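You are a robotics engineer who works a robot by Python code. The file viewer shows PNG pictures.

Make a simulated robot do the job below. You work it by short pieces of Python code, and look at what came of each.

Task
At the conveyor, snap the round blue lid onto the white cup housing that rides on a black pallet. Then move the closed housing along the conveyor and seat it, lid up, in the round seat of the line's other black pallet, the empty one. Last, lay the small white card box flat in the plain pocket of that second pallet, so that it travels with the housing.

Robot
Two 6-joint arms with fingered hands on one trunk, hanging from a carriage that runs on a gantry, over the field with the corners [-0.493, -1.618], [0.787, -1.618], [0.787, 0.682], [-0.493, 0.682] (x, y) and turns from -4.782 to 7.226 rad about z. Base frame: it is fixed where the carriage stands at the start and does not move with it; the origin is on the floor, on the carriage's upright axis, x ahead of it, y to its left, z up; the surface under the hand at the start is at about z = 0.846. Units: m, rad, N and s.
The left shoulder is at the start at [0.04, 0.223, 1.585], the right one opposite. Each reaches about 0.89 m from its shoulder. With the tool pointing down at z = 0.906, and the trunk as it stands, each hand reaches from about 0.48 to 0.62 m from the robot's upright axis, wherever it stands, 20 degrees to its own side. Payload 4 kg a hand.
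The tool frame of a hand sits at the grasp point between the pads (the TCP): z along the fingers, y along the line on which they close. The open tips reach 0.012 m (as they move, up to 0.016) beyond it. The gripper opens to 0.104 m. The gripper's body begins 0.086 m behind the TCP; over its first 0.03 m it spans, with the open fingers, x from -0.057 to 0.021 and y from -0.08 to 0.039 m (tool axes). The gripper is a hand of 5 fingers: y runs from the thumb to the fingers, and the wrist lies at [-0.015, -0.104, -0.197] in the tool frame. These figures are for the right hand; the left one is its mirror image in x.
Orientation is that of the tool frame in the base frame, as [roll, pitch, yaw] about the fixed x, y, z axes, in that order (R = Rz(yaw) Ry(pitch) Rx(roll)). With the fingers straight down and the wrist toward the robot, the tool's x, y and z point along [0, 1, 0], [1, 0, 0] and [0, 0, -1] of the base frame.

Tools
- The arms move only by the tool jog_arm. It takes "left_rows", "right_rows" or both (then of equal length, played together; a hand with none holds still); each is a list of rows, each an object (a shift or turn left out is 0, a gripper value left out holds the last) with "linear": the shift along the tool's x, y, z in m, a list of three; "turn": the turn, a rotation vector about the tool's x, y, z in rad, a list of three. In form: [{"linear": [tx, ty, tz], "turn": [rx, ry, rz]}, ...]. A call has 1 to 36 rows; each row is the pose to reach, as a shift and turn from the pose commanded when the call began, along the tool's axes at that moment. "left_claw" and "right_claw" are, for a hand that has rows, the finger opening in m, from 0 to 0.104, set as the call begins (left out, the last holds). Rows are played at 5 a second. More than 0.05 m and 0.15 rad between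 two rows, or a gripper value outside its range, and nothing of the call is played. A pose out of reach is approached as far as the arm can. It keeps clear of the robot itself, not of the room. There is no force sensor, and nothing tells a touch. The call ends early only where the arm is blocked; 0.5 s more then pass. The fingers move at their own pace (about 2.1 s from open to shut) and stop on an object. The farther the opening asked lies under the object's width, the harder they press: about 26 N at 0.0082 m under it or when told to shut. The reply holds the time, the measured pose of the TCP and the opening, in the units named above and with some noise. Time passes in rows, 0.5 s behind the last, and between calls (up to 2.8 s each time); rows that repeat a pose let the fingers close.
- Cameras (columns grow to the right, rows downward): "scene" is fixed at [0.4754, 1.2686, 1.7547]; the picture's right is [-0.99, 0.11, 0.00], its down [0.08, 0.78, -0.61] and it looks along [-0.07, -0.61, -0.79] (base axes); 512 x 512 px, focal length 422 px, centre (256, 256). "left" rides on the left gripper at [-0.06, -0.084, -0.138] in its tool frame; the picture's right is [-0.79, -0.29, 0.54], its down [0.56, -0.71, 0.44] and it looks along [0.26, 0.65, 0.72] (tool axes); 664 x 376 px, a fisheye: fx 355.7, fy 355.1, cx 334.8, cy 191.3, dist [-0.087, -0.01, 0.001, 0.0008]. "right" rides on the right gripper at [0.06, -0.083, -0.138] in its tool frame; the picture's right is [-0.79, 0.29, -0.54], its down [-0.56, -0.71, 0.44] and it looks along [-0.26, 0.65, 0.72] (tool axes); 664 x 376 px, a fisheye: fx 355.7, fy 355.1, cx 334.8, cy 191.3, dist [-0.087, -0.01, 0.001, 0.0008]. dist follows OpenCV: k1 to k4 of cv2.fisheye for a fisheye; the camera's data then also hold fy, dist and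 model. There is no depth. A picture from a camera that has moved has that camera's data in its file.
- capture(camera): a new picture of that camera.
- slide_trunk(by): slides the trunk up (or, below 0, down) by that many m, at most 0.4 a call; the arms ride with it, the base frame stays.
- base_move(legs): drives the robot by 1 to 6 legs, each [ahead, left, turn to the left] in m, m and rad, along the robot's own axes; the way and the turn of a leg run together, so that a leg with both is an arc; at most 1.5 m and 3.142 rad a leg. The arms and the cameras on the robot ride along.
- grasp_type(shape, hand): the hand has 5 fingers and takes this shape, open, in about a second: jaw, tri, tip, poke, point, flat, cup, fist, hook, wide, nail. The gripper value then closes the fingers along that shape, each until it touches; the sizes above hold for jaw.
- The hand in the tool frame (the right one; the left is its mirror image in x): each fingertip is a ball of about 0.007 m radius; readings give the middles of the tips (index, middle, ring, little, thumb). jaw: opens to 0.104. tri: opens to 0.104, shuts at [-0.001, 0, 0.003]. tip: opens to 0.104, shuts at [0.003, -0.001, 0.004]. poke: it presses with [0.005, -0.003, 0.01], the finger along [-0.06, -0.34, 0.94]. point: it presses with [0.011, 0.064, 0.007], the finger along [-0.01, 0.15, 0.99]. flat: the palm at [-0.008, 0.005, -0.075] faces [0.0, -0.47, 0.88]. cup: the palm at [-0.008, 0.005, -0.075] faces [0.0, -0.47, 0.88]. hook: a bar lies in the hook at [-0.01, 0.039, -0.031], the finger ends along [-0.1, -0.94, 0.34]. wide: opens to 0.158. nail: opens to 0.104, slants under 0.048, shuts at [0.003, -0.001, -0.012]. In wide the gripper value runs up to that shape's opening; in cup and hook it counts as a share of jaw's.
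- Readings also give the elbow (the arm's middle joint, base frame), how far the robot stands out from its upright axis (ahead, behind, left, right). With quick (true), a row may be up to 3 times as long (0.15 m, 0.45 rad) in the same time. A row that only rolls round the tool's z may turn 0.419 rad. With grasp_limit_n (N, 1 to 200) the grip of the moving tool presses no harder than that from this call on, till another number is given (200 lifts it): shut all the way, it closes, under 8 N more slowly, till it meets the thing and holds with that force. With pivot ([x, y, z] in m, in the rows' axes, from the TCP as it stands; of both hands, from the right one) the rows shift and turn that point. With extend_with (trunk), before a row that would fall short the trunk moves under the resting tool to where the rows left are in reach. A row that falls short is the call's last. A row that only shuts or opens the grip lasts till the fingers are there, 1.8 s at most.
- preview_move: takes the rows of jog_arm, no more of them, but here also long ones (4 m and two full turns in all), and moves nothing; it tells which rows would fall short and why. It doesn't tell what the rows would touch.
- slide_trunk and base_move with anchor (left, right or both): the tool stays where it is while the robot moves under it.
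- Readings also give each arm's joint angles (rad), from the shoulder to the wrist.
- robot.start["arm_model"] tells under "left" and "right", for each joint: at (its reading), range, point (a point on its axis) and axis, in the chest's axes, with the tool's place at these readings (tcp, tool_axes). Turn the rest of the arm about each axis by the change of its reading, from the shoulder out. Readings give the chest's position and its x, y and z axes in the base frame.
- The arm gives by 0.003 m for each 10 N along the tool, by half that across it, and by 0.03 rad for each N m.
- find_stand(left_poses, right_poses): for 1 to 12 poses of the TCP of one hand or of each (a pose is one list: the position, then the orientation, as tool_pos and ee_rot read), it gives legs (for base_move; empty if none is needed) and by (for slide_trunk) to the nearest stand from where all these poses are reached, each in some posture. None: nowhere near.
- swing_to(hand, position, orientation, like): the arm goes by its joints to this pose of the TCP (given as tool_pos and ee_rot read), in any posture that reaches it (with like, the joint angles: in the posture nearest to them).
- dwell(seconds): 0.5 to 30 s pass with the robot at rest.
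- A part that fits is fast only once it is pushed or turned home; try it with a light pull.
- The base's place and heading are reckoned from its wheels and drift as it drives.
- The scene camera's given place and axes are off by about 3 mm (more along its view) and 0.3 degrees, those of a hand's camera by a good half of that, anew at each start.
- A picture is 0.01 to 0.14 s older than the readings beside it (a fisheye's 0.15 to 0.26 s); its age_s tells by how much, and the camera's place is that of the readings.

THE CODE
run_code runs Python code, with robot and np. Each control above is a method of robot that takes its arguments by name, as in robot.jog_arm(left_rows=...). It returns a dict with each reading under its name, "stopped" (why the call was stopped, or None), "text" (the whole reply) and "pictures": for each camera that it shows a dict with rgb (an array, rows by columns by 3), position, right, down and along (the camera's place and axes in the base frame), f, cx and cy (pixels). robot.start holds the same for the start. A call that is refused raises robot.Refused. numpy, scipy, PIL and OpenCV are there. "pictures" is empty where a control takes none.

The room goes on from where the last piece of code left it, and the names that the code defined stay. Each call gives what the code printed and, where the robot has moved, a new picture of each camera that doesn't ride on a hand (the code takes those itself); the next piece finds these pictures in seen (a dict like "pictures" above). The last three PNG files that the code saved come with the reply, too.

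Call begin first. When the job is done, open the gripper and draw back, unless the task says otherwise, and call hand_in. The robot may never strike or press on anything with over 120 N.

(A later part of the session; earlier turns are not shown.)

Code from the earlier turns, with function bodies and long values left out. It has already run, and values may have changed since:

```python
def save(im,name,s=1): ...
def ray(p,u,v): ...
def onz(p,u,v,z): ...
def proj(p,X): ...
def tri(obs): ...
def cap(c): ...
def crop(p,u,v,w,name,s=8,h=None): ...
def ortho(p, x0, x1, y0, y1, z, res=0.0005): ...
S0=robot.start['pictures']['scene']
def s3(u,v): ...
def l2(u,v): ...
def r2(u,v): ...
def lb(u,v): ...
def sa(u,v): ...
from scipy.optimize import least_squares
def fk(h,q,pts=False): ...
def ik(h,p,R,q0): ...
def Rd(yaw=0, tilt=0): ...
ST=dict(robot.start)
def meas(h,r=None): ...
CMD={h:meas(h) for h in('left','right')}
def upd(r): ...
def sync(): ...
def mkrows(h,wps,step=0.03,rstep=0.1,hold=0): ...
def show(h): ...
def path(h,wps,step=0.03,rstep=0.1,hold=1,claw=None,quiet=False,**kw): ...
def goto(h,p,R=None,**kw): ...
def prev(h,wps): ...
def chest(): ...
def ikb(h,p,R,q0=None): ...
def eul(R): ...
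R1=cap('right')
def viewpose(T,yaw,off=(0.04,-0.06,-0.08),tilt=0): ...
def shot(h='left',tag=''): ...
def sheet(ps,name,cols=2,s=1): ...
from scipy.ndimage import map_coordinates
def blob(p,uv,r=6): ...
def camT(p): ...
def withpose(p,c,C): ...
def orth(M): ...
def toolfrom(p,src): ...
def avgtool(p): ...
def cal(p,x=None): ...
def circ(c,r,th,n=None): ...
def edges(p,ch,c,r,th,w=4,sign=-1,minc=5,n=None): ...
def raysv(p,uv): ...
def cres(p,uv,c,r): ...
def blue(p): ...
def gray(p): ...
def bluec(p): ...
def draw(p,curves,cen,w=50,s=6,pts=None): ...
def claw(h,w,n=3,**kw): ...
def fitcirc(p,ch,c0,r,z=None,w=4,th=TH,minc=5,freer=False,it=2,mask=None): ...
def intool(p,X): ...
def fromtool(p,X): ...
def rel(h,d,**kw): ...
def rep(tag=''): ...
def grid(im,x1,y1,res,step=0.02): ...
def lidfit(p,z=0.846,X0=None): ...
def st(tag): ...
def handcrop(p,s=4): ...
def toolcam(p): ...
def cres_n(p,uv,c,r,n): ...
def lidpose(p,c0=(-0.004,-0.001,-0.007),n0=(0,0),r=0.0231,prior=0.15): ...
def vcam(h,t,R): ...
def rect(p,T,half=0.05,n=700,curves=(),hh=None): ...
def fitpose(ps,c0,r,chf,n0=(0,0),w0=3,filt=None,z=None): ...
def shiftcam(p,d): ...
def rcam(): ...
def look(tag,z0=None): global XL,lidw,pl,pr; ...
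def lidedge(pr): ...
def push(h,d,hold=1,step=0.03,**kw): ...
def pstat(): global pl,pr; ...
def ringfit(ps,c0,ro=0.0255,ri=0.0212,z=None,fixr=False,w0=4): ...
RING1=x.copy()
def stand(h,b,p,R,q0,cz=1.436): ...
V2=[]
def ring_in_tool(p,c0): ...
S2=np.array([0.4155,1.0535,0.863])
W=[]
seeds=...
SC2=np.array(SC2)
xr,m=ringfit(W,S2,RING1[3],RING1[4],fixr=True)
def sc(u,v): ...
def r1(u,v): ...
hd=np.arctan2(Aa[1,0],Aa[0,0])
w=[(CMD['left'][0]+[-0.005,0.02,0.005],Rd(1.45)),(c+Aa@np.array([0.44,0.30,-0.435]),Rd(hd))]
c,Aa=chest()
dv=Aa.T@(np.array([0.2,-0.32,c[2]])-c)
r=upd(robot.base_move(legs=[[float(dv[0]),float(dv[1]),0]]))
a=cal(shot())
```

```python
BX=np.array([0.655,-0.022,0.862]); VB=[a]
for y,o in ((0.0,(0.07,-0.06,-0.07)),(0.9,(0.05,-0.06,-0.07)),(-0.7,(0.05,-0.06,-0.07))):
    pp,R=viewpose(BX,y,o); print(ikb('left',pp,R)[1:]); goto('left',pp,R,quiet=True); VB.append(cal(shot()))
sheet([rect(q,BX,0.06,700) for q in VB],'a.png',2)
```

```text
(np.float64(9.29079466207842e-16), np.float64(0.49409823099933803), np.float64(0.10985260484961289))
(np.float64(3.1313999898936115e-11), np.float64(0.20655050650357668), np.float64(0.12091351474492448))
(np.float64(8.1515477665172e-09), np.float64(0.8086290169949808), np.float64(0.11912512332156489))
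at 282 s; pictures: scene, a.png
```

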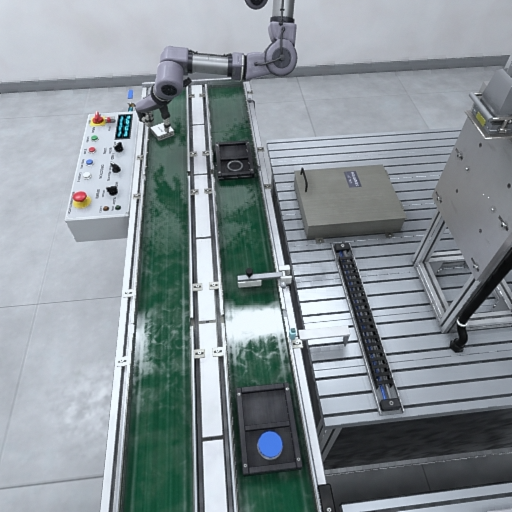

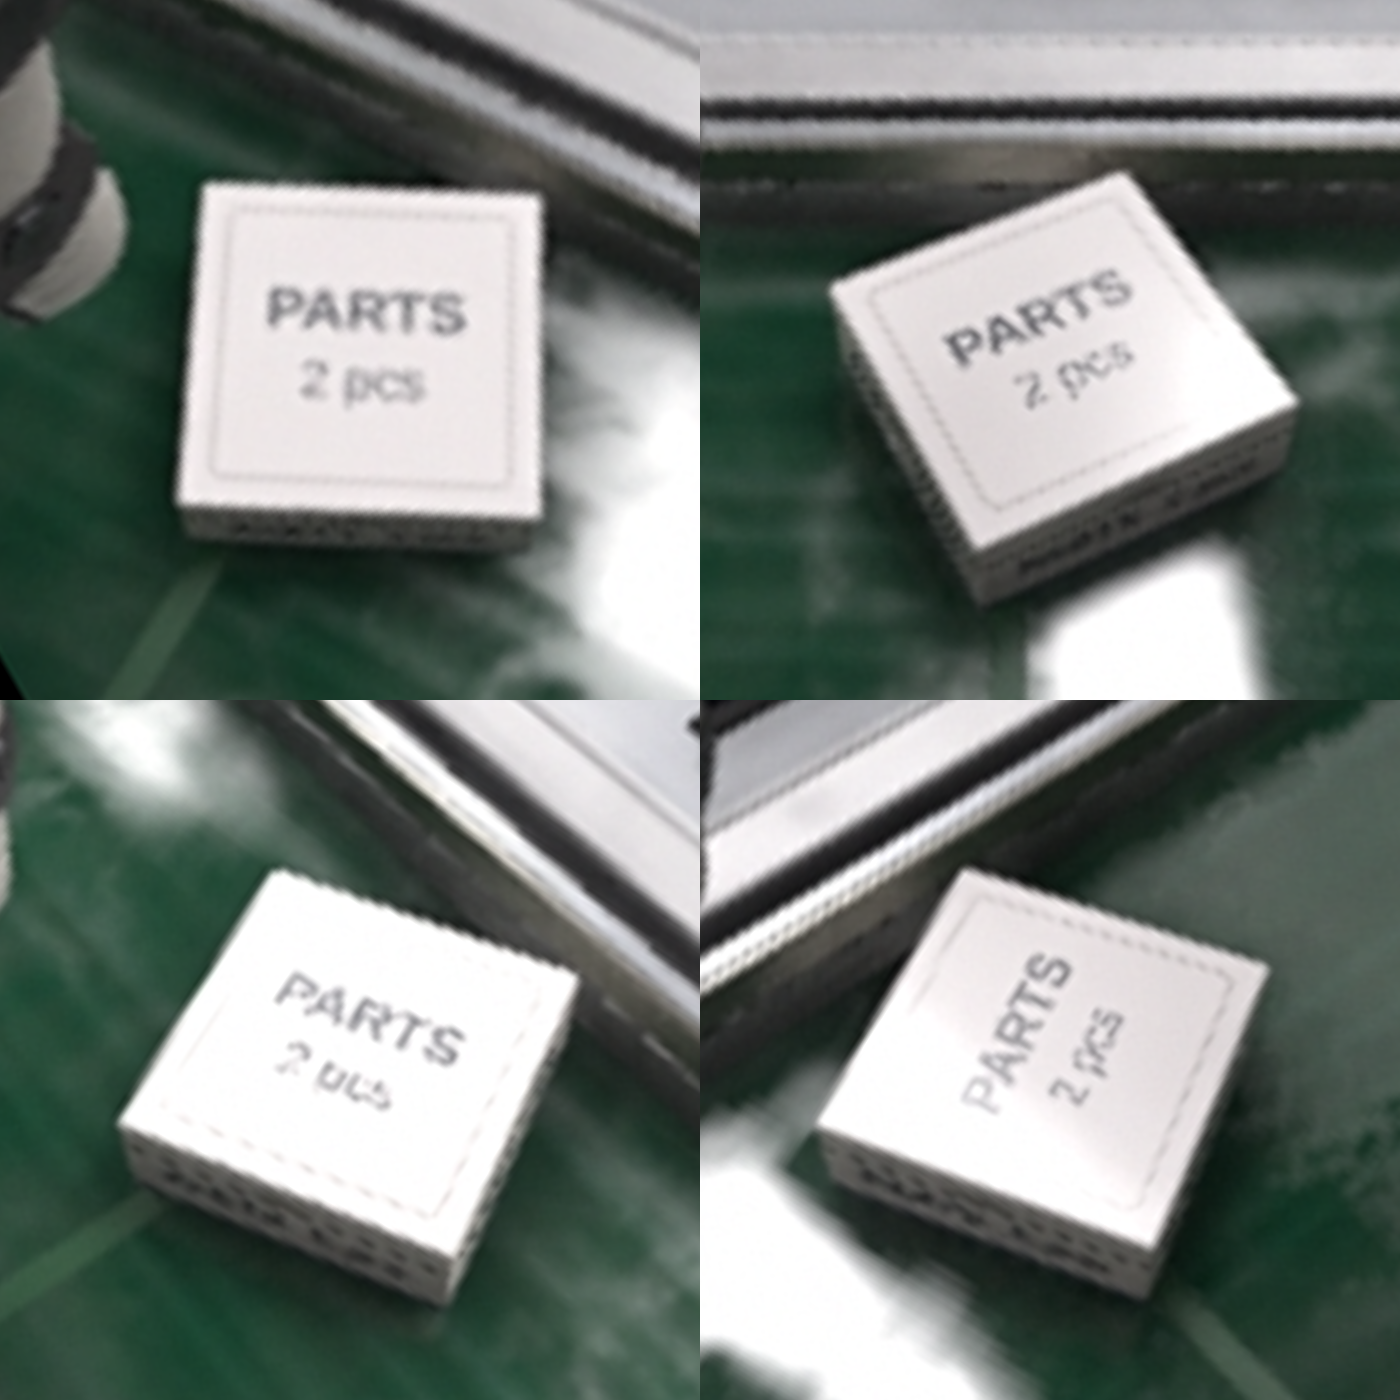

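```python
def unrect(p,T,half,n,x,y):
    a=np.array(T)-p['position']; a/=np.linalg.norm(a); r=np.cross(a,[0,0,1.]); r/=np.linalg.norm(r); dn=np.cross(a,r); s=2*half/n
    return (p,*proj(p,np.array(T)+(x-n/2)*s*r+(y-n/2)*s*dn))
cs=[[(202,182),(544,194),(541,520),(175,503)],[(130,286),(425,171),(600,401),(277,551)],[(272,170),(580,274),(452,559),(119,425)],[(117,428),(266,167),(571,268),(455,550)]]
BC=[]
for j in range(4):
    X,res=tri([unrect(VB[i],BX,0.06,700,*cs[i][j]) for i in range(4)]); BC.append(X); print(X,np.round(np.array(res)*1000,1))
BC=np.array(BC); print(BC.mean(0),[np.linalg.norm(BC[j]-BC[j-1]).round(4) for j in range(4)],[np.arctan2(*(BC[j]-BC[j-1])[1::-1]).round(3) for j in range(4)])
print('bottom',tri([unrect(VB[0],BX,.06,700,186,538),unrect(VB[1],BX,.06,700,283,606),unrect(VB[2],BX,.06,700,132,480),unrect(VB[3],BX,.06,700,444,600)]))
save(grid(ortho(VB[1],0.55,0.76,-0.12,0.08,BC[:,2].mean(),0.00025),0.76,0.08,0.00025,0.01),'a.png')
```

```text
[0.6686 0.0172 0.8628] [1.2 0.4 0.8 0.8]
[ 0.6966 -0.0362  0.8629] [1.5 0.3 1.  0.7]
[ 0.6433 -0.0635  0.8627] [1.1 0.4 0.8 0.8]
[ 0.616  -0.0104  0.8623] [0.8 0.3 0.4 0.4]
[ 0.6561 -0.0232  0.8627] [np.float64(0.0594), np.float64(0.0603), np.float64(0.0598), np.float64(0.0597)] [np.float64(0.483), np.float64(-1.088), np.float64(-2.668), np.float64(2.047)]
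bottom (array([ 0.6161, -0.0103,  0.8428]), [np.float64(0.0007216465658629946), np.float64(0.0005413989393167892), np.float64(0.0007913097738271394), np.float64(0.0005370011664795453)])
at 282 s; pictures: a.png
```

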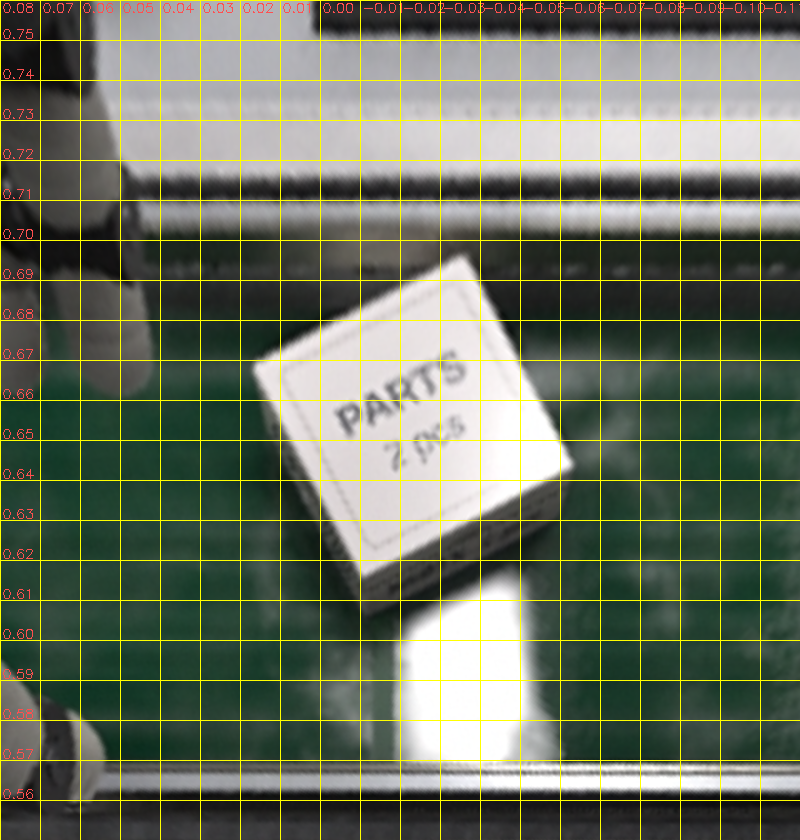

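```python
BXC=BC.mean(0); YB=-1.091; Rb=Rd(YB)
tg=BXC-Rb@np.array([0.0005,-0.0005,0]); tg[2]=0.885
print(ikb('left',tg,Rb))
claw('left',0.074)
path('left',[([tg[0],tg[1],0.92],Rb),(tg,Rb)],step=0.015)
def boxpts(c,yaw,n=12,h=0.03,nrm=None):
    t=np.linspace(-0.85,0.85,n)*h; P=[];N=[]
    for k in range(4):
        a=yaw+k*np.pi/2; e1=np.array([np.cos(a),np.sin(a),0]); e2=np.array([-np.sin(a),np.cos(a),0])
        for s in t: P.append(c+h*e1+s*e2); N.append(e1)
    return np.array(P),np.array(N)
def boxfit(p,c0,yaw,z=None,h=0.03,w0=5):
    x=np.r_[c0,yaw]; ch=gray(p)
    for it in range(3):
        P,N=boxpts(x[:3],x[3],16,h); a=proj(p,P); nn=proj(p,P+N*1e-3)-a; nn/=np.linalg.norm(nn,axis=1)[:,None]
        w=w0 if it==0 else 2.5; s=np.arange(-w,w+.01,.25); E=[];K=[]
        for k in range(len(P)):
            pr=map_coordinates(ch,[a[k,1]+s*nn[k,1],a[k,0]+s*nn[k,0]],order=3,mode='nearest',prefilter=False); g=-np.gradient(pr,s); i=g.argmax()
            if 0<i<len(s)-1 and g[i]>10 and pr[0]>150: E.append(a[k]+s[i]*nn[k]); K.append(k//16)
        E=np.array(E);K=np.array(K); D=raysv(p,E); o=p['position']
        def f(y):
            Q=o+D*((y[2]-o[2])/D[:,2])[:,None]-y[:3]; an=y[3]+K*np.pi/2
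            return np.r_[(Q[:,0]*np.cos(an)+Q[:,1]*np.sin(an)-h)*1000,0 if z is None else (y[2]-z)*2e4]
        r=least_squares(f,x,loss='cauchy',f_scale=0.25,x_scale=[1e-3]*3+[.02]); x=r.x
    return x,np.median(np.abs(r.fun)),E,np.bincount(K,minlength=4)
p=cal(shot()); x,m,E,k=boxfit(p,BXC,YB,z=BXC[2]); print(x,m,k,intool(p,x[:3]),boxfit(p,BXC,YB)[0],ST['left_fingertips'])
save(draw(p,[boxpts(x[:3],x[3])[0]],x[:3],110,5,pts=E),'a.png')
```

```text
(array([ 0.1228,  0.319 ,  0.    ,  1.5409,  0.8984, -1.3767, -1.1368]), np.float64(4.000647742493588e-12), np.float64(0.6304105389944141), np.float64(0.12666783864191086))
left pos [ 0.6559 -0.0235  0.8841] err mm [ 0.   0.4 -0.9] rot err [-0.001 -0.002  0.002] grip 0.0725 q [0.122, 0.321, 0.0, 1.538, 0.901, -1.372, -1.14] elbow [0.3085, 0.0068, 1.1166] chest [0.2008, -0.3226, 1.4365]
[ 0.6852 -0.0307  0.8627 -1.7059] 4.243301179179815e-07 [1 0 0 0] [0.0233 0.0201 0.0212] [ 0.6564 -0.0272  1.0215 -1.7901] [[-0.0102, 0.0435, 0.0038], [0.0103, 0.044, 0.0032], [0.0264, -0.0067, -0.0562], [0.0423, -0.0099, -0.0623], [0.0017, -0.0448, 0.0029]]
at 287 s; pictures: scene, a.png
```

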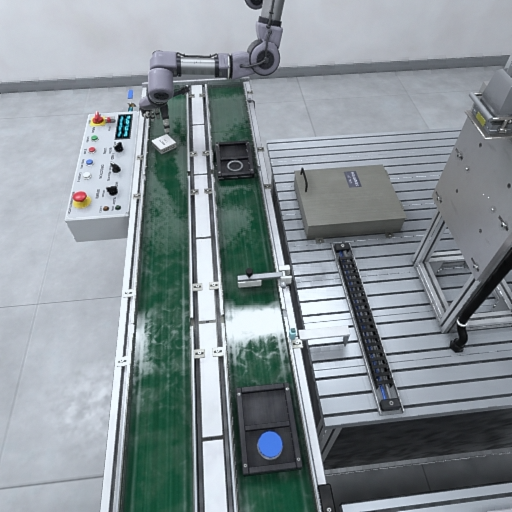

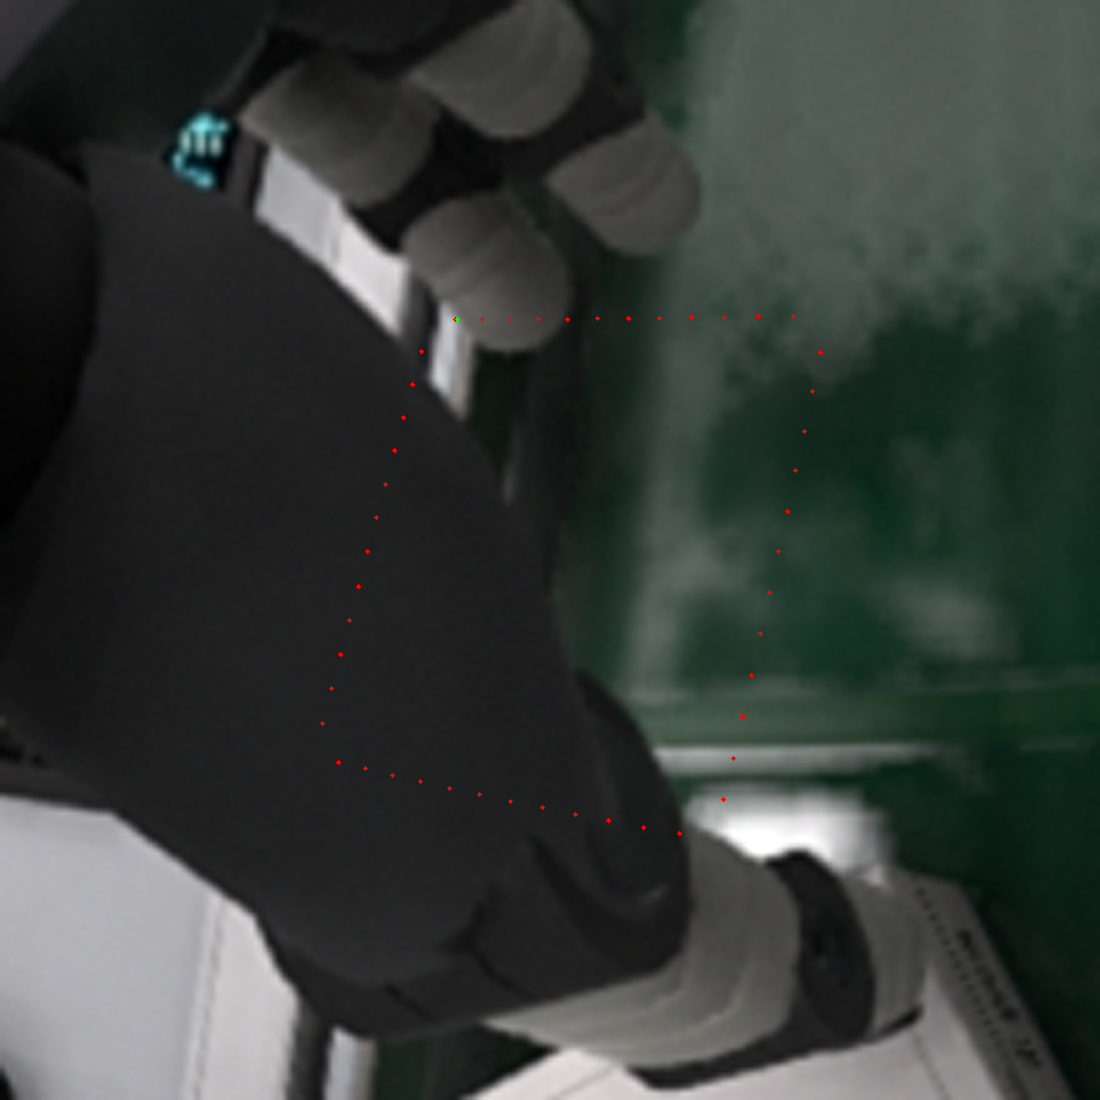

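```python
rel('left',[0,0,0.05],quiet=True)
s1=cap('scene'); B2=onz(s1,164,143,0.863)+(BXC-onz(S0,162,129,0.863)); print(B2)
V3=[]
pp,R=viewpose(B2,-0.5,(0.05,-0.06,-0.075)); goto('left',pp,R,quiet=True); V3.append(cal(shot()))
pp,R=viewpose(B2,0.2,(0.07,-0.06,-0.075)); goto('left',pp,R,quiet=True); V3.append(cal(shot()))
sheet([grid(ortho(q,0.55,0.76,-0.08,0.12,0.8627,0.0003),0.76,0.12,0.0003,0.02) for q in (VB[1],V3[0],V3[1])],'a.png',3)
s2=cap('scene'); sheet([q['rgb'][70:250,60:280] for q in (S0,s1,s2)],'b.png',3,2.8)
save(V3[1]['rgb'],'c.png',2)
```

```text
[0.6471 0.0567 0.8627]
at 292 s; pictures: scene, b.png, c.png
```

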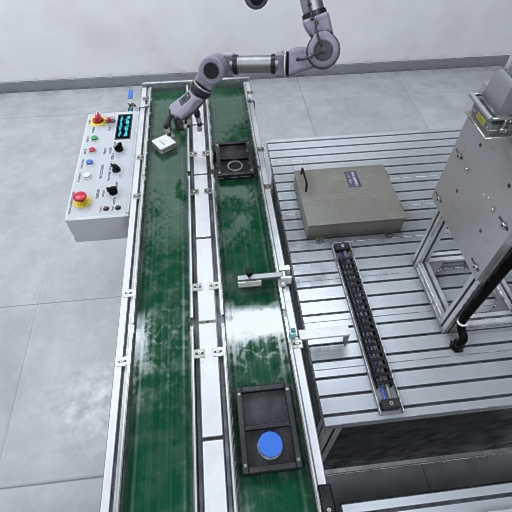

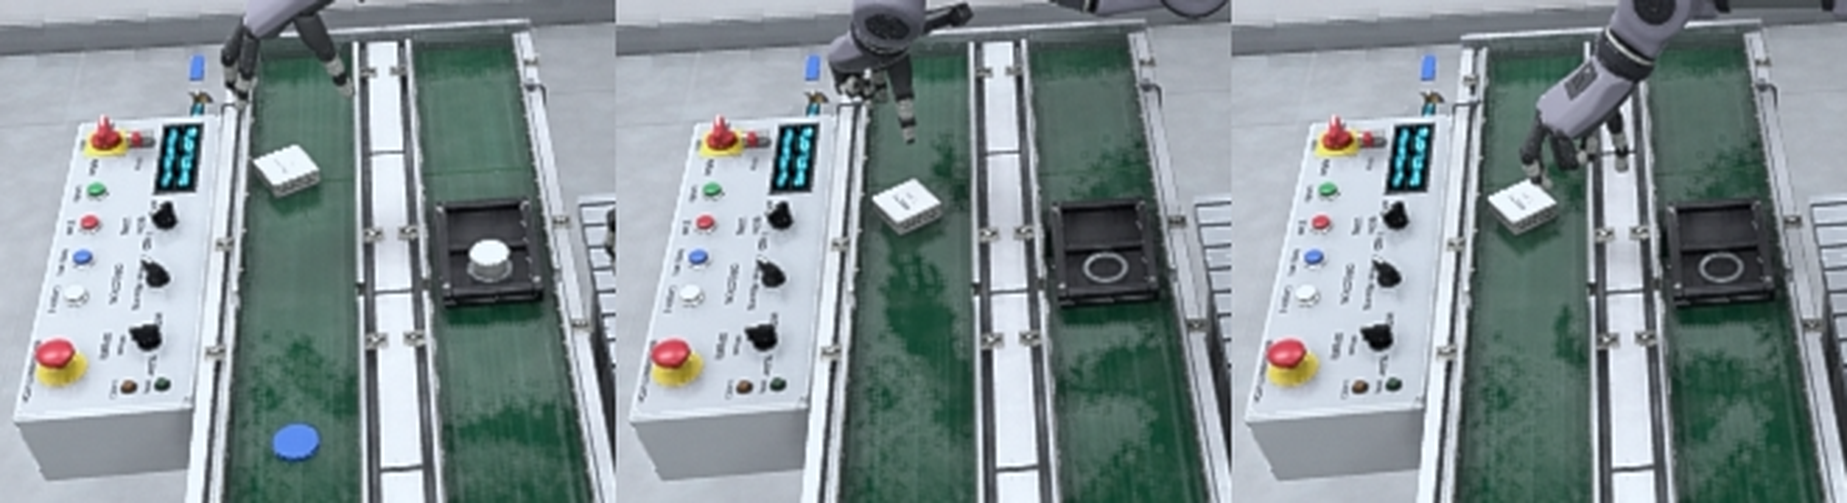

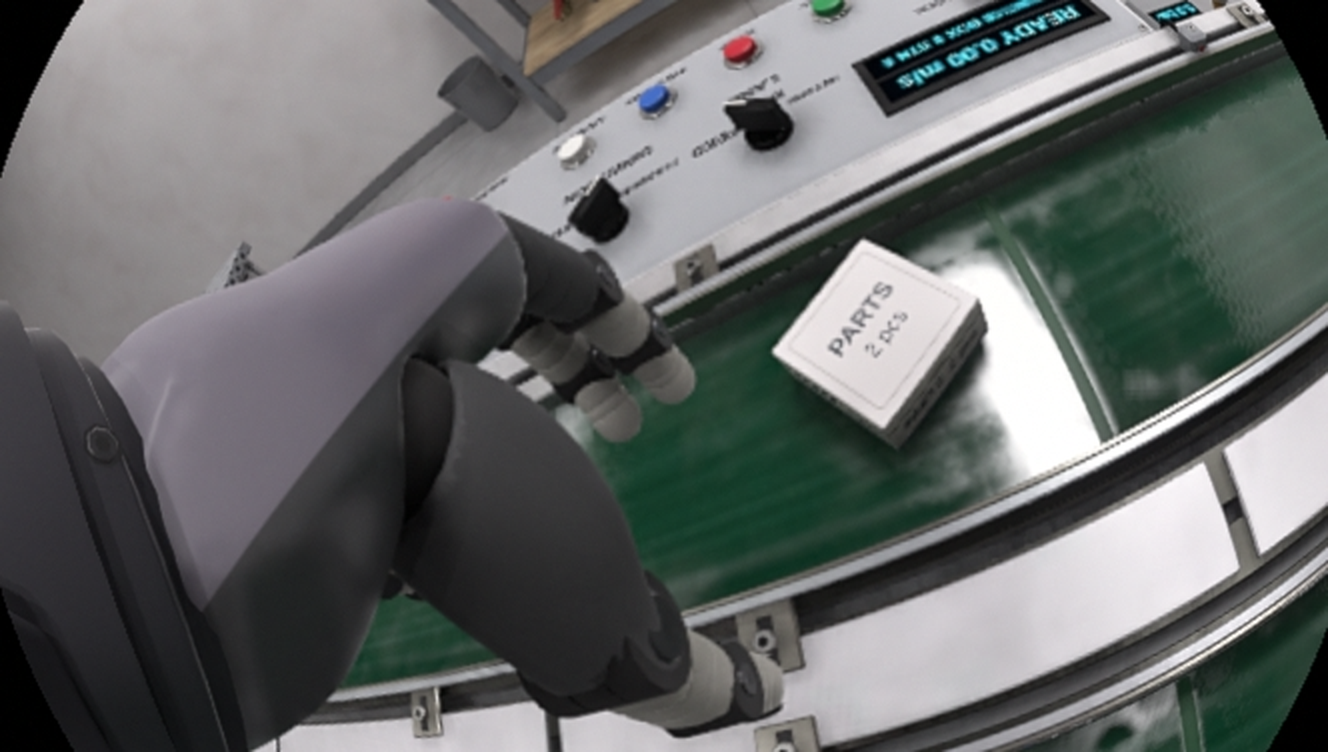

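```python
q=V3[1]; C4=np.array([onz(q,u/2-.25,v/2-.25,0.8627) for u,v in((772,348),(864,239),(980,300),(882,432))]); print(C4,C4.mean(0),[np.arctan2(*(C4[j]-C4[j-1])[1::-1]).round(3) for j in range(4)])
yb=np.arctan2(*(C4[1]-C4[0]+C4[2]-C4[3])[1::-1]); xs=[]
for q in V3:
    x,m,E,k=boxfit(q,C4.mean(0),yb,z=0.8627); print(x,m,k); xs.append(x)
x=np.mean(xs,0); BXC=x[:3]; YB=x[3]; Rb=Rd(YB)
tg=BXC-Rb@np.array([0.0005,-0.0005,0]); tg[2]=0.89
print(ikb('left',tg,Rb))
path('left',[([tg[0],tg[1],0.925],Rb),(tg,Rb)],step=0.015)
p=cal(shot()); x,m,E,k=boxfit(p,BXC,YB,z=BXC[2]); print(x,m,k,intool(p,x[:3]))
save(draw(p,[boxpts(x[:3],x[3])[0]],x[:3],110,5,pts=E),'a.png')
```

```text
[[0.6588 0.0916 0.8627]
 [0.6885 0.0411 0.8627]
 [0.6376 0.0101 0.8627]
 [0.6059 0.0609 0.8627]] [0.6477 0.051  0.8627] [np.float64(0.525), np.float64(-1.039), np.float64(-2.594), np.float64(2.129)]
[ 0.6489  0.0507  0.8627 -1.0082] 0.18153179090118696 [16 13 16 16]
[ 0.6483  0.0512  0.8627 -1.0044] 0.020247460461763483 [11 16 16 16]
(array([ 0.0984,  0.4998,  0.    ,  1.4915,  1.0717, -1.2911, -1.1253]), np.float64(1.5354291487812352e-10), np.float64(0.7159806219334048), np.float64(0.11176454245760356))
left pos [0.6479 0.0506 0.8876] err mm [-0.5  0.3 -2.4] rot err [-0.001  0.004  0.004] grip 0.0725 q [0.103, 0.497, 0.0, 1.482, 1.07, -1.293, -1.126] elbow [0.2999, 0.0637, 1.1375] chest [0.2008, -0.3227, 1.4365]
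[ 0.6483  0.0511  0.8627 -1.0001] 0.09261752717348512 [ 9  0  4 12] [ 0.0013 -0.0006  0.0254]
at 296 s; pictures: scene, a.png
```

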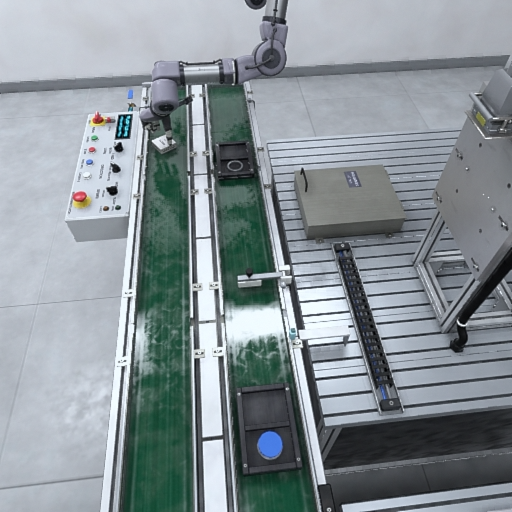

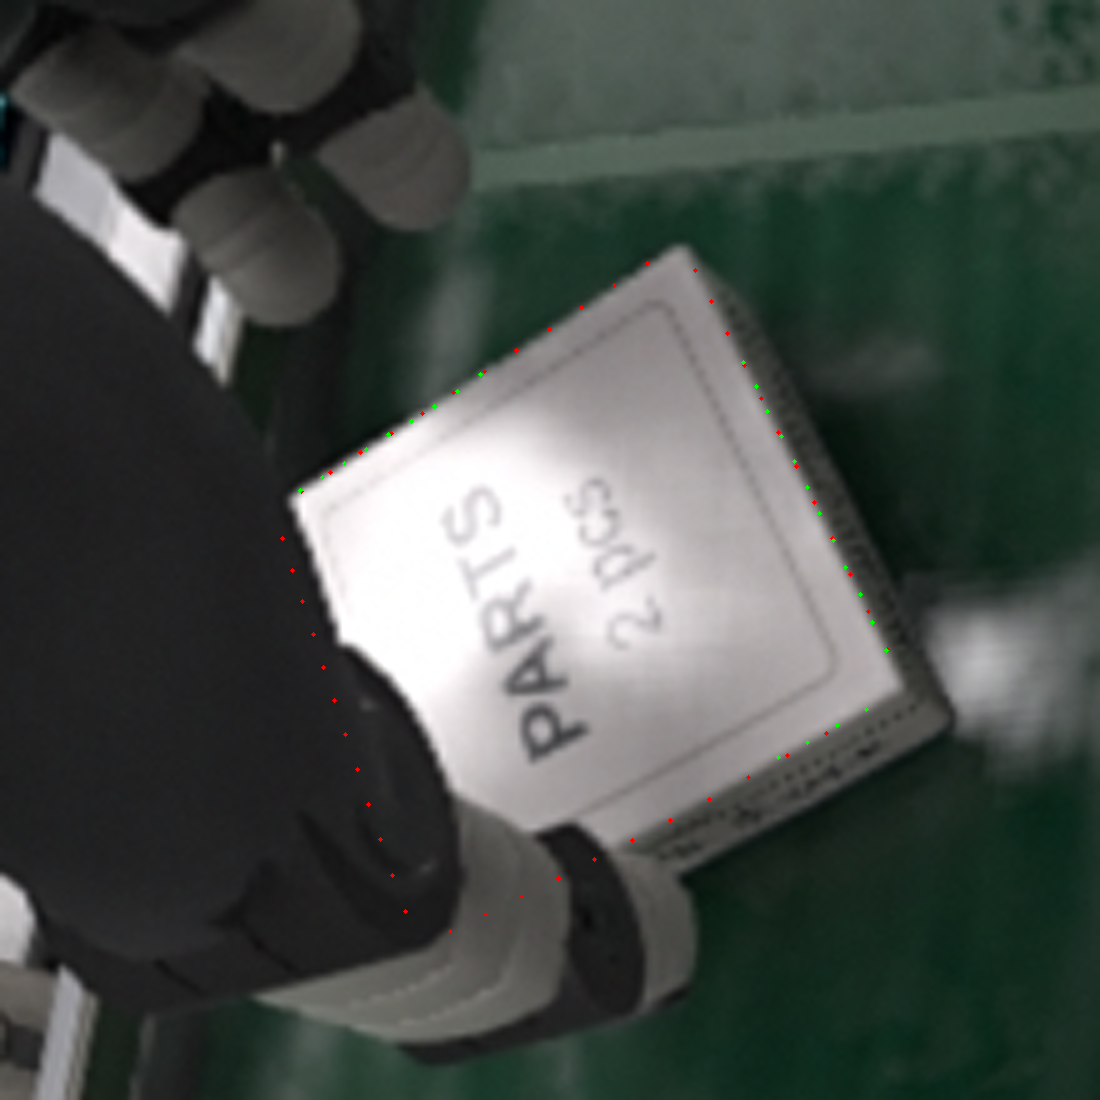

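```python
rel('left',Rb@np.array([0.0007,0,0])+[0,0,0.8618-0.89],step=0.007,quiet=True)
p=cal(shot()); x,m,E,k=boxfit(p,BXC,YB,z=BXC[2]); e=intool(p,x[:3]); print(x,m,k,e,p['avg'][0]); ims=[draw(p,[boxpts(x[:3],x[3])[0]],x[:3],100,3)]
if np.linalg.norm(e[:2])<0.004 and k.sum()>10:
    claw('left',0.0,n=7,grasp_limit_n=7)
    p=cal(shot()); x,m,E,k=boxfit(p,BXC,YB,z=BXC[2]); print(x,m,k,intool(p,x[:3]),ST['left_grip_width'],ST['left_fingertips']); ims.append(draw(p,[boxpts(x[:3],x[3])[0]],x[:3],100,3)); BT=intool(p,x[:3]); BG0=p
    rel('left',[0,0,0.012],step=0.003,quiet=True)
    p=cal(shot()); x,m,E,k=boxfit(p,fromtool(p,BT),YB,z=fromtool(p,BT)[2]); print(x,m,k,intool(p,x[:3]),ST['left_grip_width']); ims.append(draw(p,[boxpts(x[:3],x[3])[0]],x[:3],100,3))
sheet(ims,'a.png',3)
```

```text
[ 0.6489  0.051   0.8627 -0.9995] 0.03583651377356625 [3 0 3 6] [ 0.0003 -0.0001 -0.0016] [0.6486 0.0507 0.8611]
[ 0.6486  0.0525  0.8627 -0.9965] 0.11503332649290612 [3 0 3 7] [ 0.001  -0.0015 -0.0017] 0.0544 [[-0.0088, 0.0337, 0.0045], [0.01, 0.0341, 0.0037], [0.027, -0.0044, -0.0652], [0.0433, -0.0081, -0.0697], [-0.0001, -0.0367, 0.0022]]
[ 0.6485  0.0524  0.8752 -0.9948] 0.12579549294429102 [3 0 3 8] [ 0.001  -0.0015 -0.0017] 0.0544
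at 303 s; pictures: scene, a.png
```

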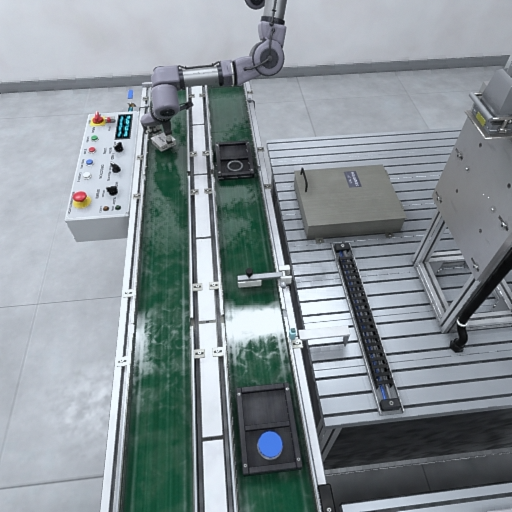

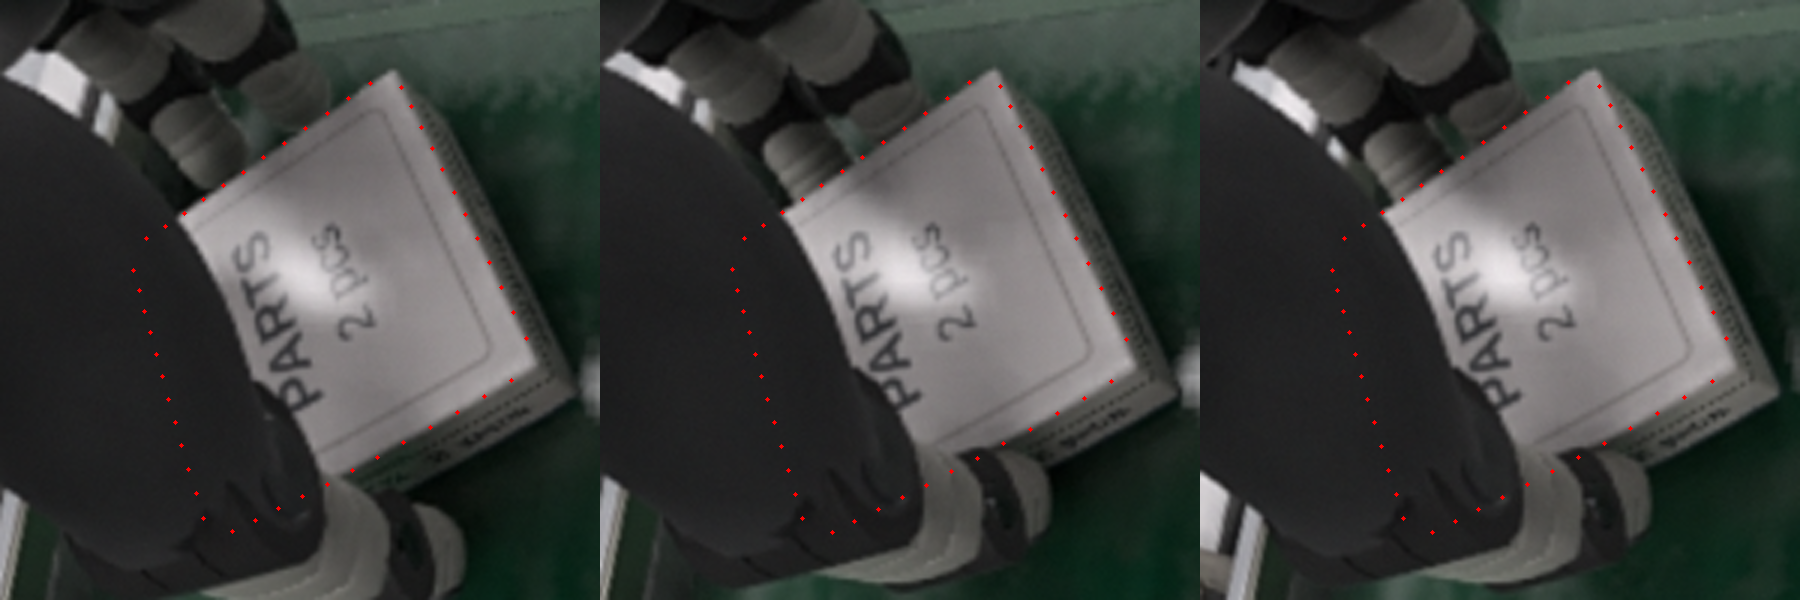

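```python
c,Aa=chest(); hd=np.arctan2(Aa[1,0],Aa[0,0])
path('left',[(CMD['left'][0]+[0,0,0.05],None),(c+Aa@np.array([0.44,0.30,-0.435]),Rd(hd))],step=0.015,rstep=0.07)
dv=Aa.T@(np.array([0.47,0.51,c[2]])-c)
r=upd(robot.base_move(legs=[[float(dv[0]),float(dv[1]),0]])); sync(); print(r['stopped'],ST['chest position'],ST['left_grip_width'])
r=upd(robot.base_move(legs=[[0,0,float(1.15-hd)]])); sync(); print(r['stopped'],ST['chest position'],ST['chest axes'][0]); show('left')
a=cal(shot()); save(a['rgb'],'a.png',2)
```

```text
left pos [ 0.6396 -0.0202  1.0003] err mm [ 0.8 -0.3 -1.2] rot err [-0.003 -0.001  0.003] grip 0.0544 q [-0.089, 0.141, 0.0, 2.094, 0.106, -1.354, 0.075] elbow [0.2384, -0.052, 1.094] chest [0.2007, -0.3225, 1.4365]
None [0.4678, 0.5072, 1.4364] 0.0544
None [0.4677, 0.5073, 1.4364] [0.4064, 0.9137, 0.0]
left pos [0.3704 1.0319 1.001 ] err mm [0. 0. 0.] rot err [0. 0. 0.] grip 0.0546 q [-0.089, 0.141, 0.0, 2.094, 0.108, -1.354, 0.073] elbow [0.2365, 0.6537, 1.0928] chest [0.4677, 0.5073, 1.4364]
at 316 s; pictures: scene, a.png
```

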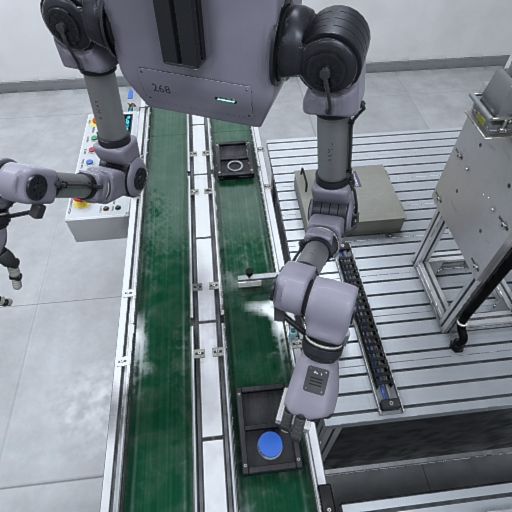

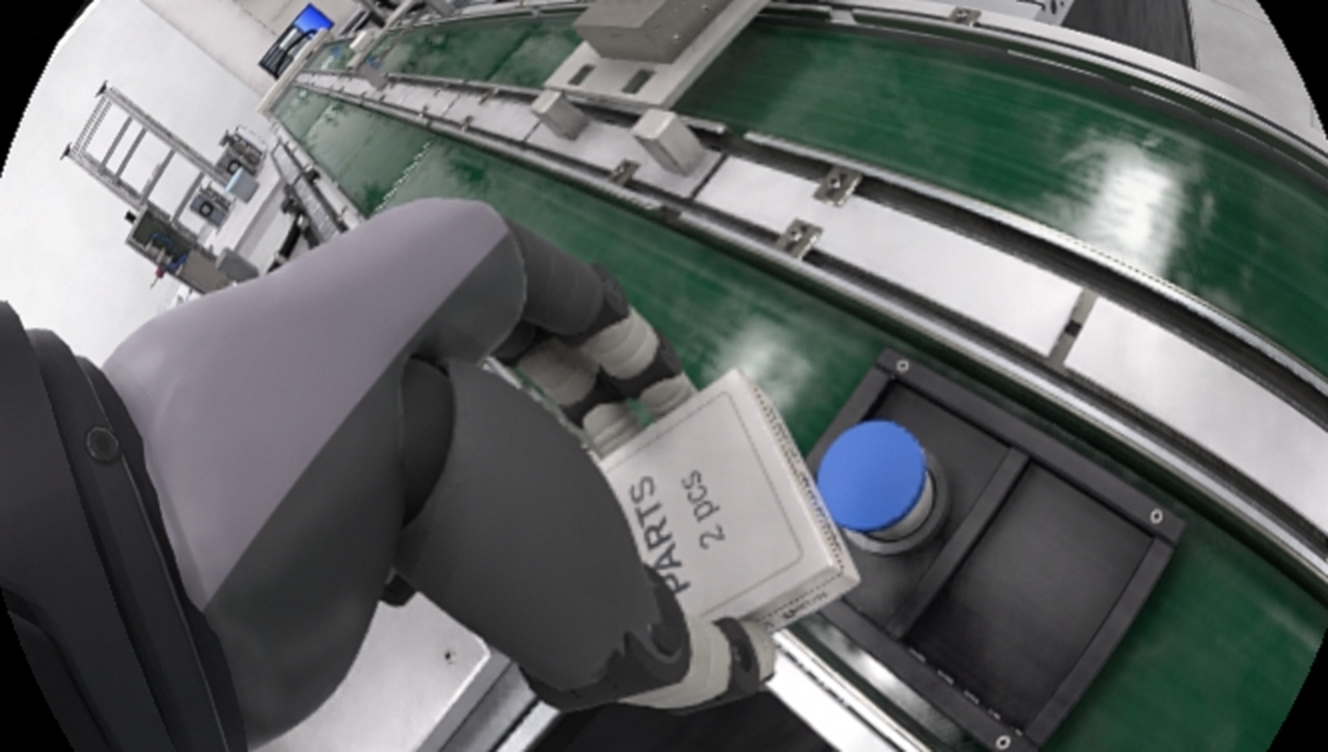

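```python
def palletfit(p,idx,P0,r=5):
    X=[];Y=[]
    for j in idx:
        uv=proj(p,P0[j]); b=blob(p,uv,r)
        if b is None: continue
        X.append(P0[j]); Y.append(onz(p,*b,0.865)); print('  screw',j,(b-uv).round(1),Y[-1])
    return np.array(X),np.array(Y)
P0=SC2.copy(); P0[:,2]=0.865
for j,(u,v) in ((0,(1157,517)),(1,(903,366)),(3,(1003,742))): print(j,onz(a,u/2-.25,v/2-.25,0.865)-P0[j])
R0b=Rd(0.0)
path('left',[([0.40,1.03,0.96],R0b),([0.405,1.03,0.93],R0b)],step=0.015,rstep=0.07)
p=cal(shot()); X,Y=palletfit(p,[0,3],P0); print((Y-X)*1000); H1=p
x,m,E,k=boxfit(p,fromtool(p,BT),0.0,z=fromtool(p,BT)[2]); print(x,m,k,intool(p,x[:3]),ST['left_grip_width'])
save(p['rgb'],'a.png',2)
```

```text
0 [ 0.0008 -0.001   0.    ]
1 [ 0.0007 -0.0008  0.    ]
3 [ 0.0005 -0.0008  0.    ]
left pos [0.4053 1.0304 0.9308] err mm [0.3 0.4 0.8] rot err [0.002 0.003 0.   ] grip 0.054 q [0.11, 0.29, 0.0, 1.717, 0.864, -1.51, -1.052] elbow [0.2183, 0.7359, 1.1122] chest [0.4678, 0.5073, 1.4364]
  screw 0 [-0.5 -1. ] [0.4692 0.9451 0.865 ]
  screw 3 [ 0.7 -0.4] [0.365  0.9453 0.865 ]
[[ 0.9624 -0.1296  0.    ]
 [-0.0504 -0.5011  0.    ]]
[0.4037 1.0294 0.9324 0.014 ] 0.22313093568807585 [ 5  0  7 13] [-0.0009 -0.0015 -0.0017] 0.054
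at 321 s; pictures: scene, a.png
```

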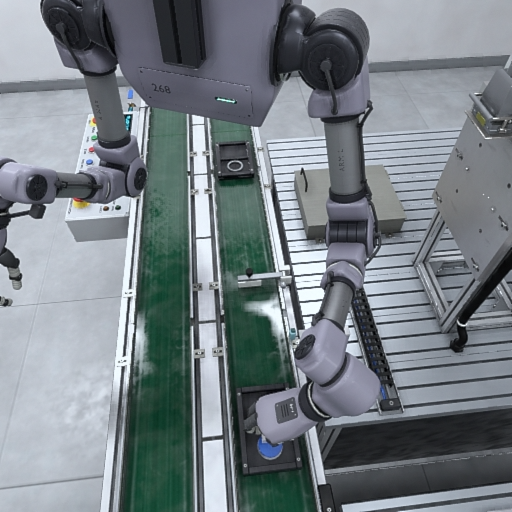

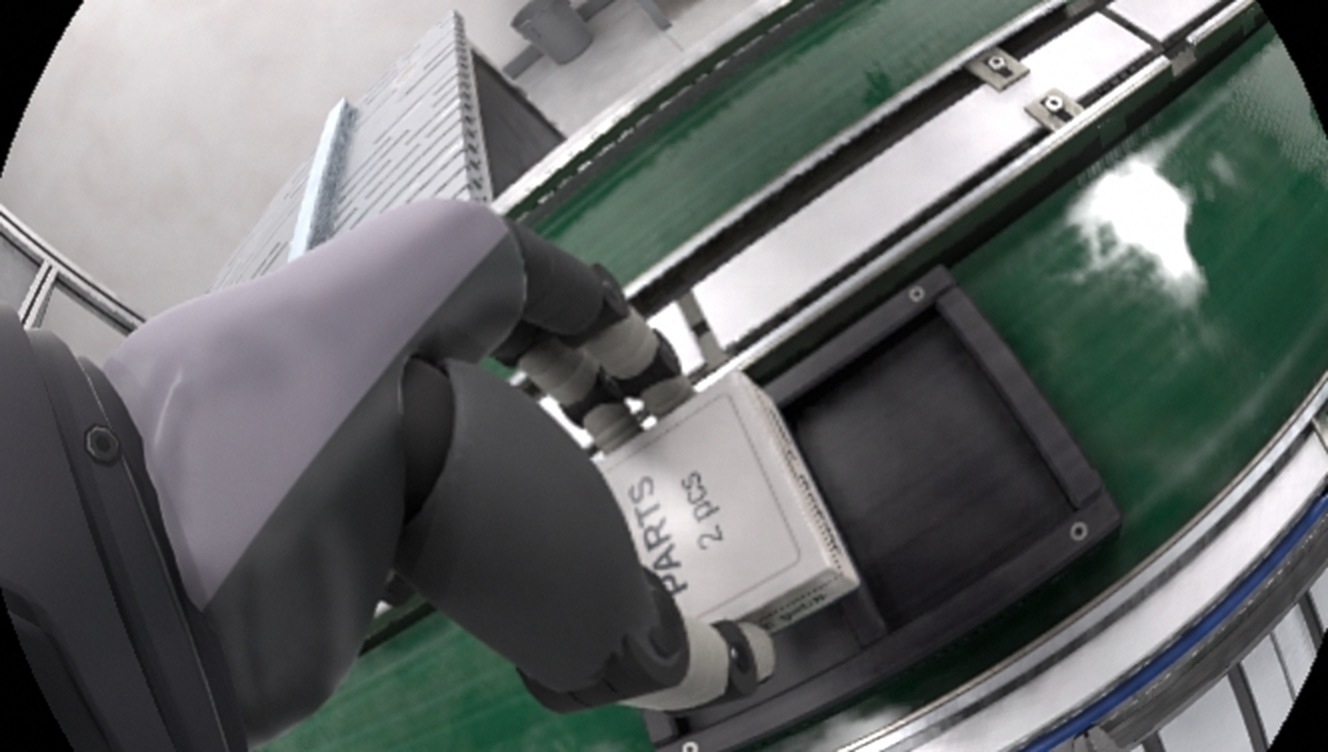

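```python
PK=np.array([0.4174,0.9756,0.865]); off=np.mean([q['avg'][0]-q['cmd'][0] for q in V2+[H1]],0); print(off)
tg=PK-R0b@BT-off; tg[2]=0.889
path('left',[([tg[0],tg[1],0.925],R0b),(tg,R0b)],step=0.01)
def rectpts(c,hx,hy,n=14):
    t=np.linspace(-1,1,n); return np.array([c+[hx*s,hy*e,0] for s in t for e in(-1,1)]+[c+[hx*e,hy*s,0] for s in t for e in(-1,1)])
p=cal(shot()); X,Y=palletfit(p,[0,3],P0); bw=fromtool(p,BT); print('box-pocket',(bw-PK)*1000)
save(draw(p,[rectpts(bw,.03,.03),rectpts(PK,.046,.034),rectpts(bw-[0,0,.02],.03,.03)],bw-[0,0.02,.015],130,5),'a.png')
```

```text
[-0.0007 -0.0007  0.0003]
left pos [0.4206 0.9744 0.888 ] err mm [ 1.  -0.8 -1. ] rot err [0.002 0.003 0.   ] grip 0.054 q [-0.023, 0.185, 0.0, 1.763, 0.759, -1.443, -1.105] elbow [0.2296, 0.6822, 1.0937] chest [0.4678, 0.5072, 1.4364]
  screw 0 [ 0.1 -1.6] [0.4692 0.9448 0.865 ]
  screw 3 [-0.3 -4.3] [0.367 0.945 0.865]
box-pocket [ 1.7928  0.6746 25.1789]
at 324 s; pictures: scene, a.png
```

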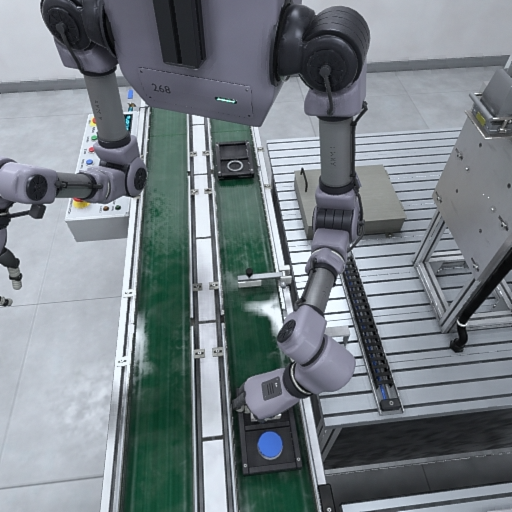

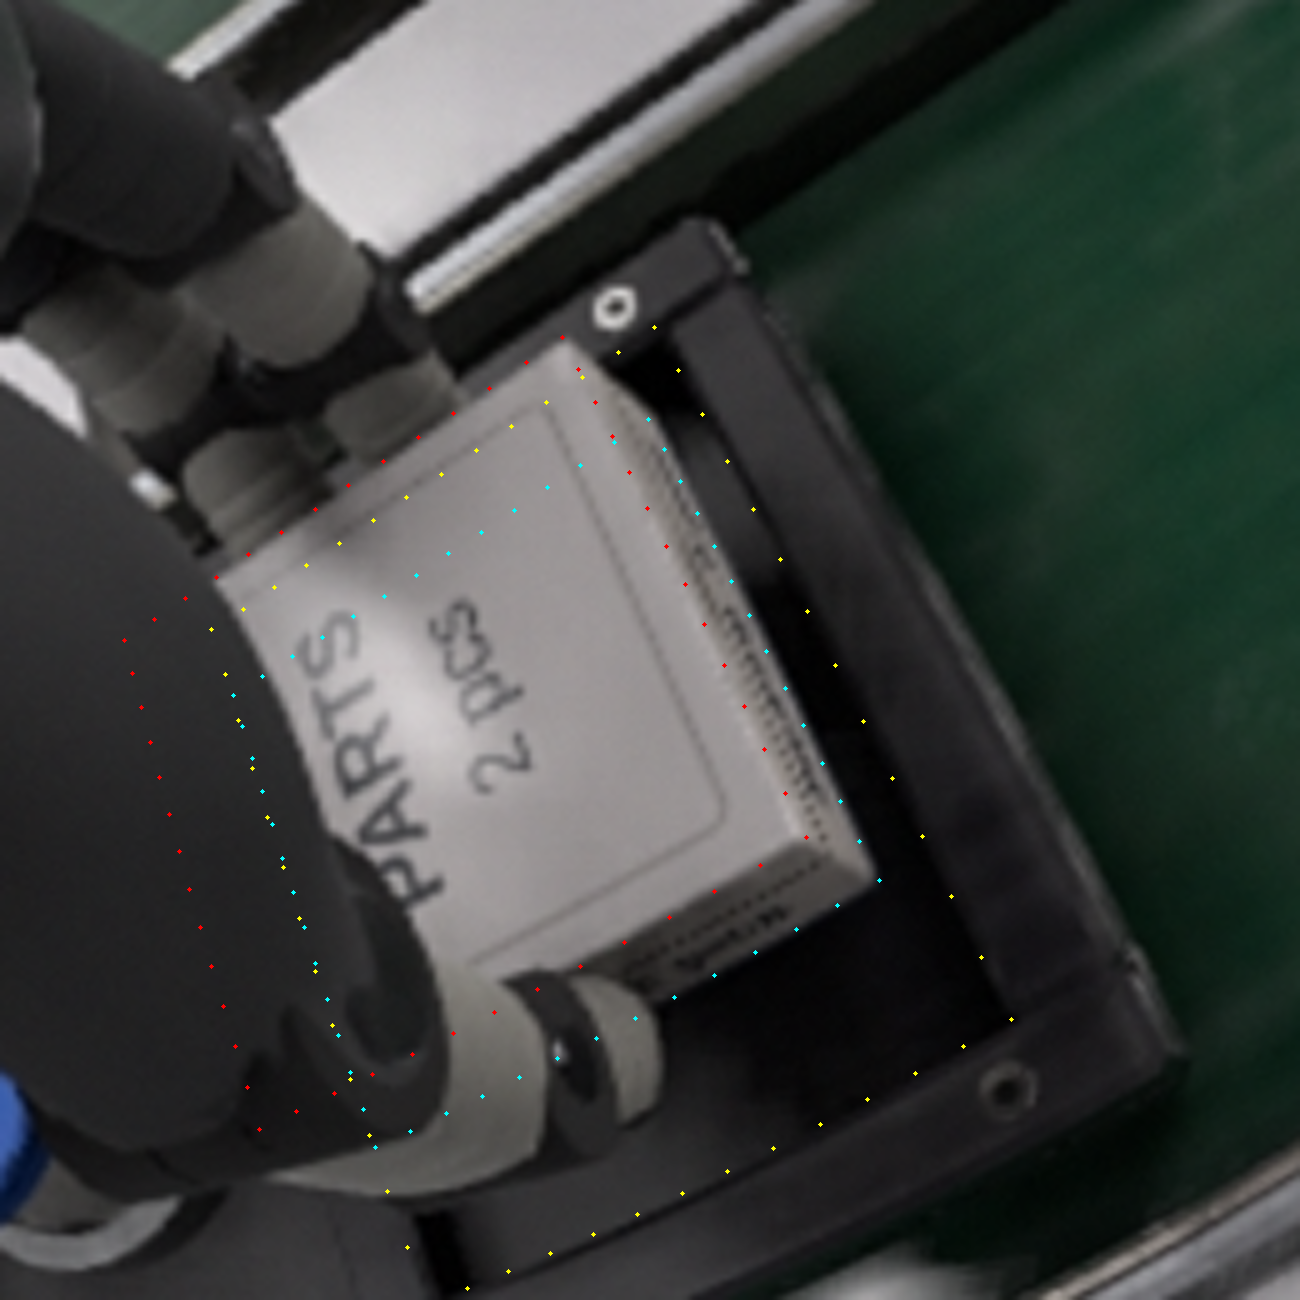

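```python
rel('left',[-0.0015,-0.0005,0],quiet=True)
ims=[]
for z in (0.881,0.8775,0.876,0.8745,0.873,0.8715,0.870):
    rel('left',[0,0,z-CMD['left'][0][2]],step=0.003,quiet=True)
    p=cal(shot()); dz=p['avg'][0][2]-CMD['left'][0][2]; bw=fromtool(p,BT)
    sb=blob(p,proj(p,P0[0]+[0.0008,-0.0004,0]),6)
    print(z,'dz %.1f'%(dz*1000),((bw-PK)*1000).round(1),ST['left_grip_width'],'screw px',sb.round(2)); ims.append(draw(p,[rectpts(bw,.03,.03)],fromtool(p,BT+[-0.01,0,0.01]),120,2))
    if dz>0.0012: break
sheet(ims,'a.png',3)
```

```text
0.881 dz 0.5 [ 0.5  0.3 18.2] 0.054 screw px [370.08 170.28]
0.8775 dz 0.1 [ 0.2  1.3 14.3] 0.054 screw px [368.01 166.22]
0.876 dz 0.0 [ 0.4  1.5 12.7] 0.054 screw px [367.11 165.5 ]
0.8745 dz 0.3 [ 0.5  1.4 11.5] 0.054 screw px [365.72 164.06]
0.873 dz 0.0 [0.3 1.1 9.7] 0.054 screw px [364.05 162.53]
0.8715 dz 1.0 [0.1 0.8 9.2] 0.0542 screw px [363.62 162.39]
0.87 dz 1.7 [0.7 0.7 8.4] 0.0542 screw px [363.05 161.51]
at 333 s; pictures: scene, a.png
```

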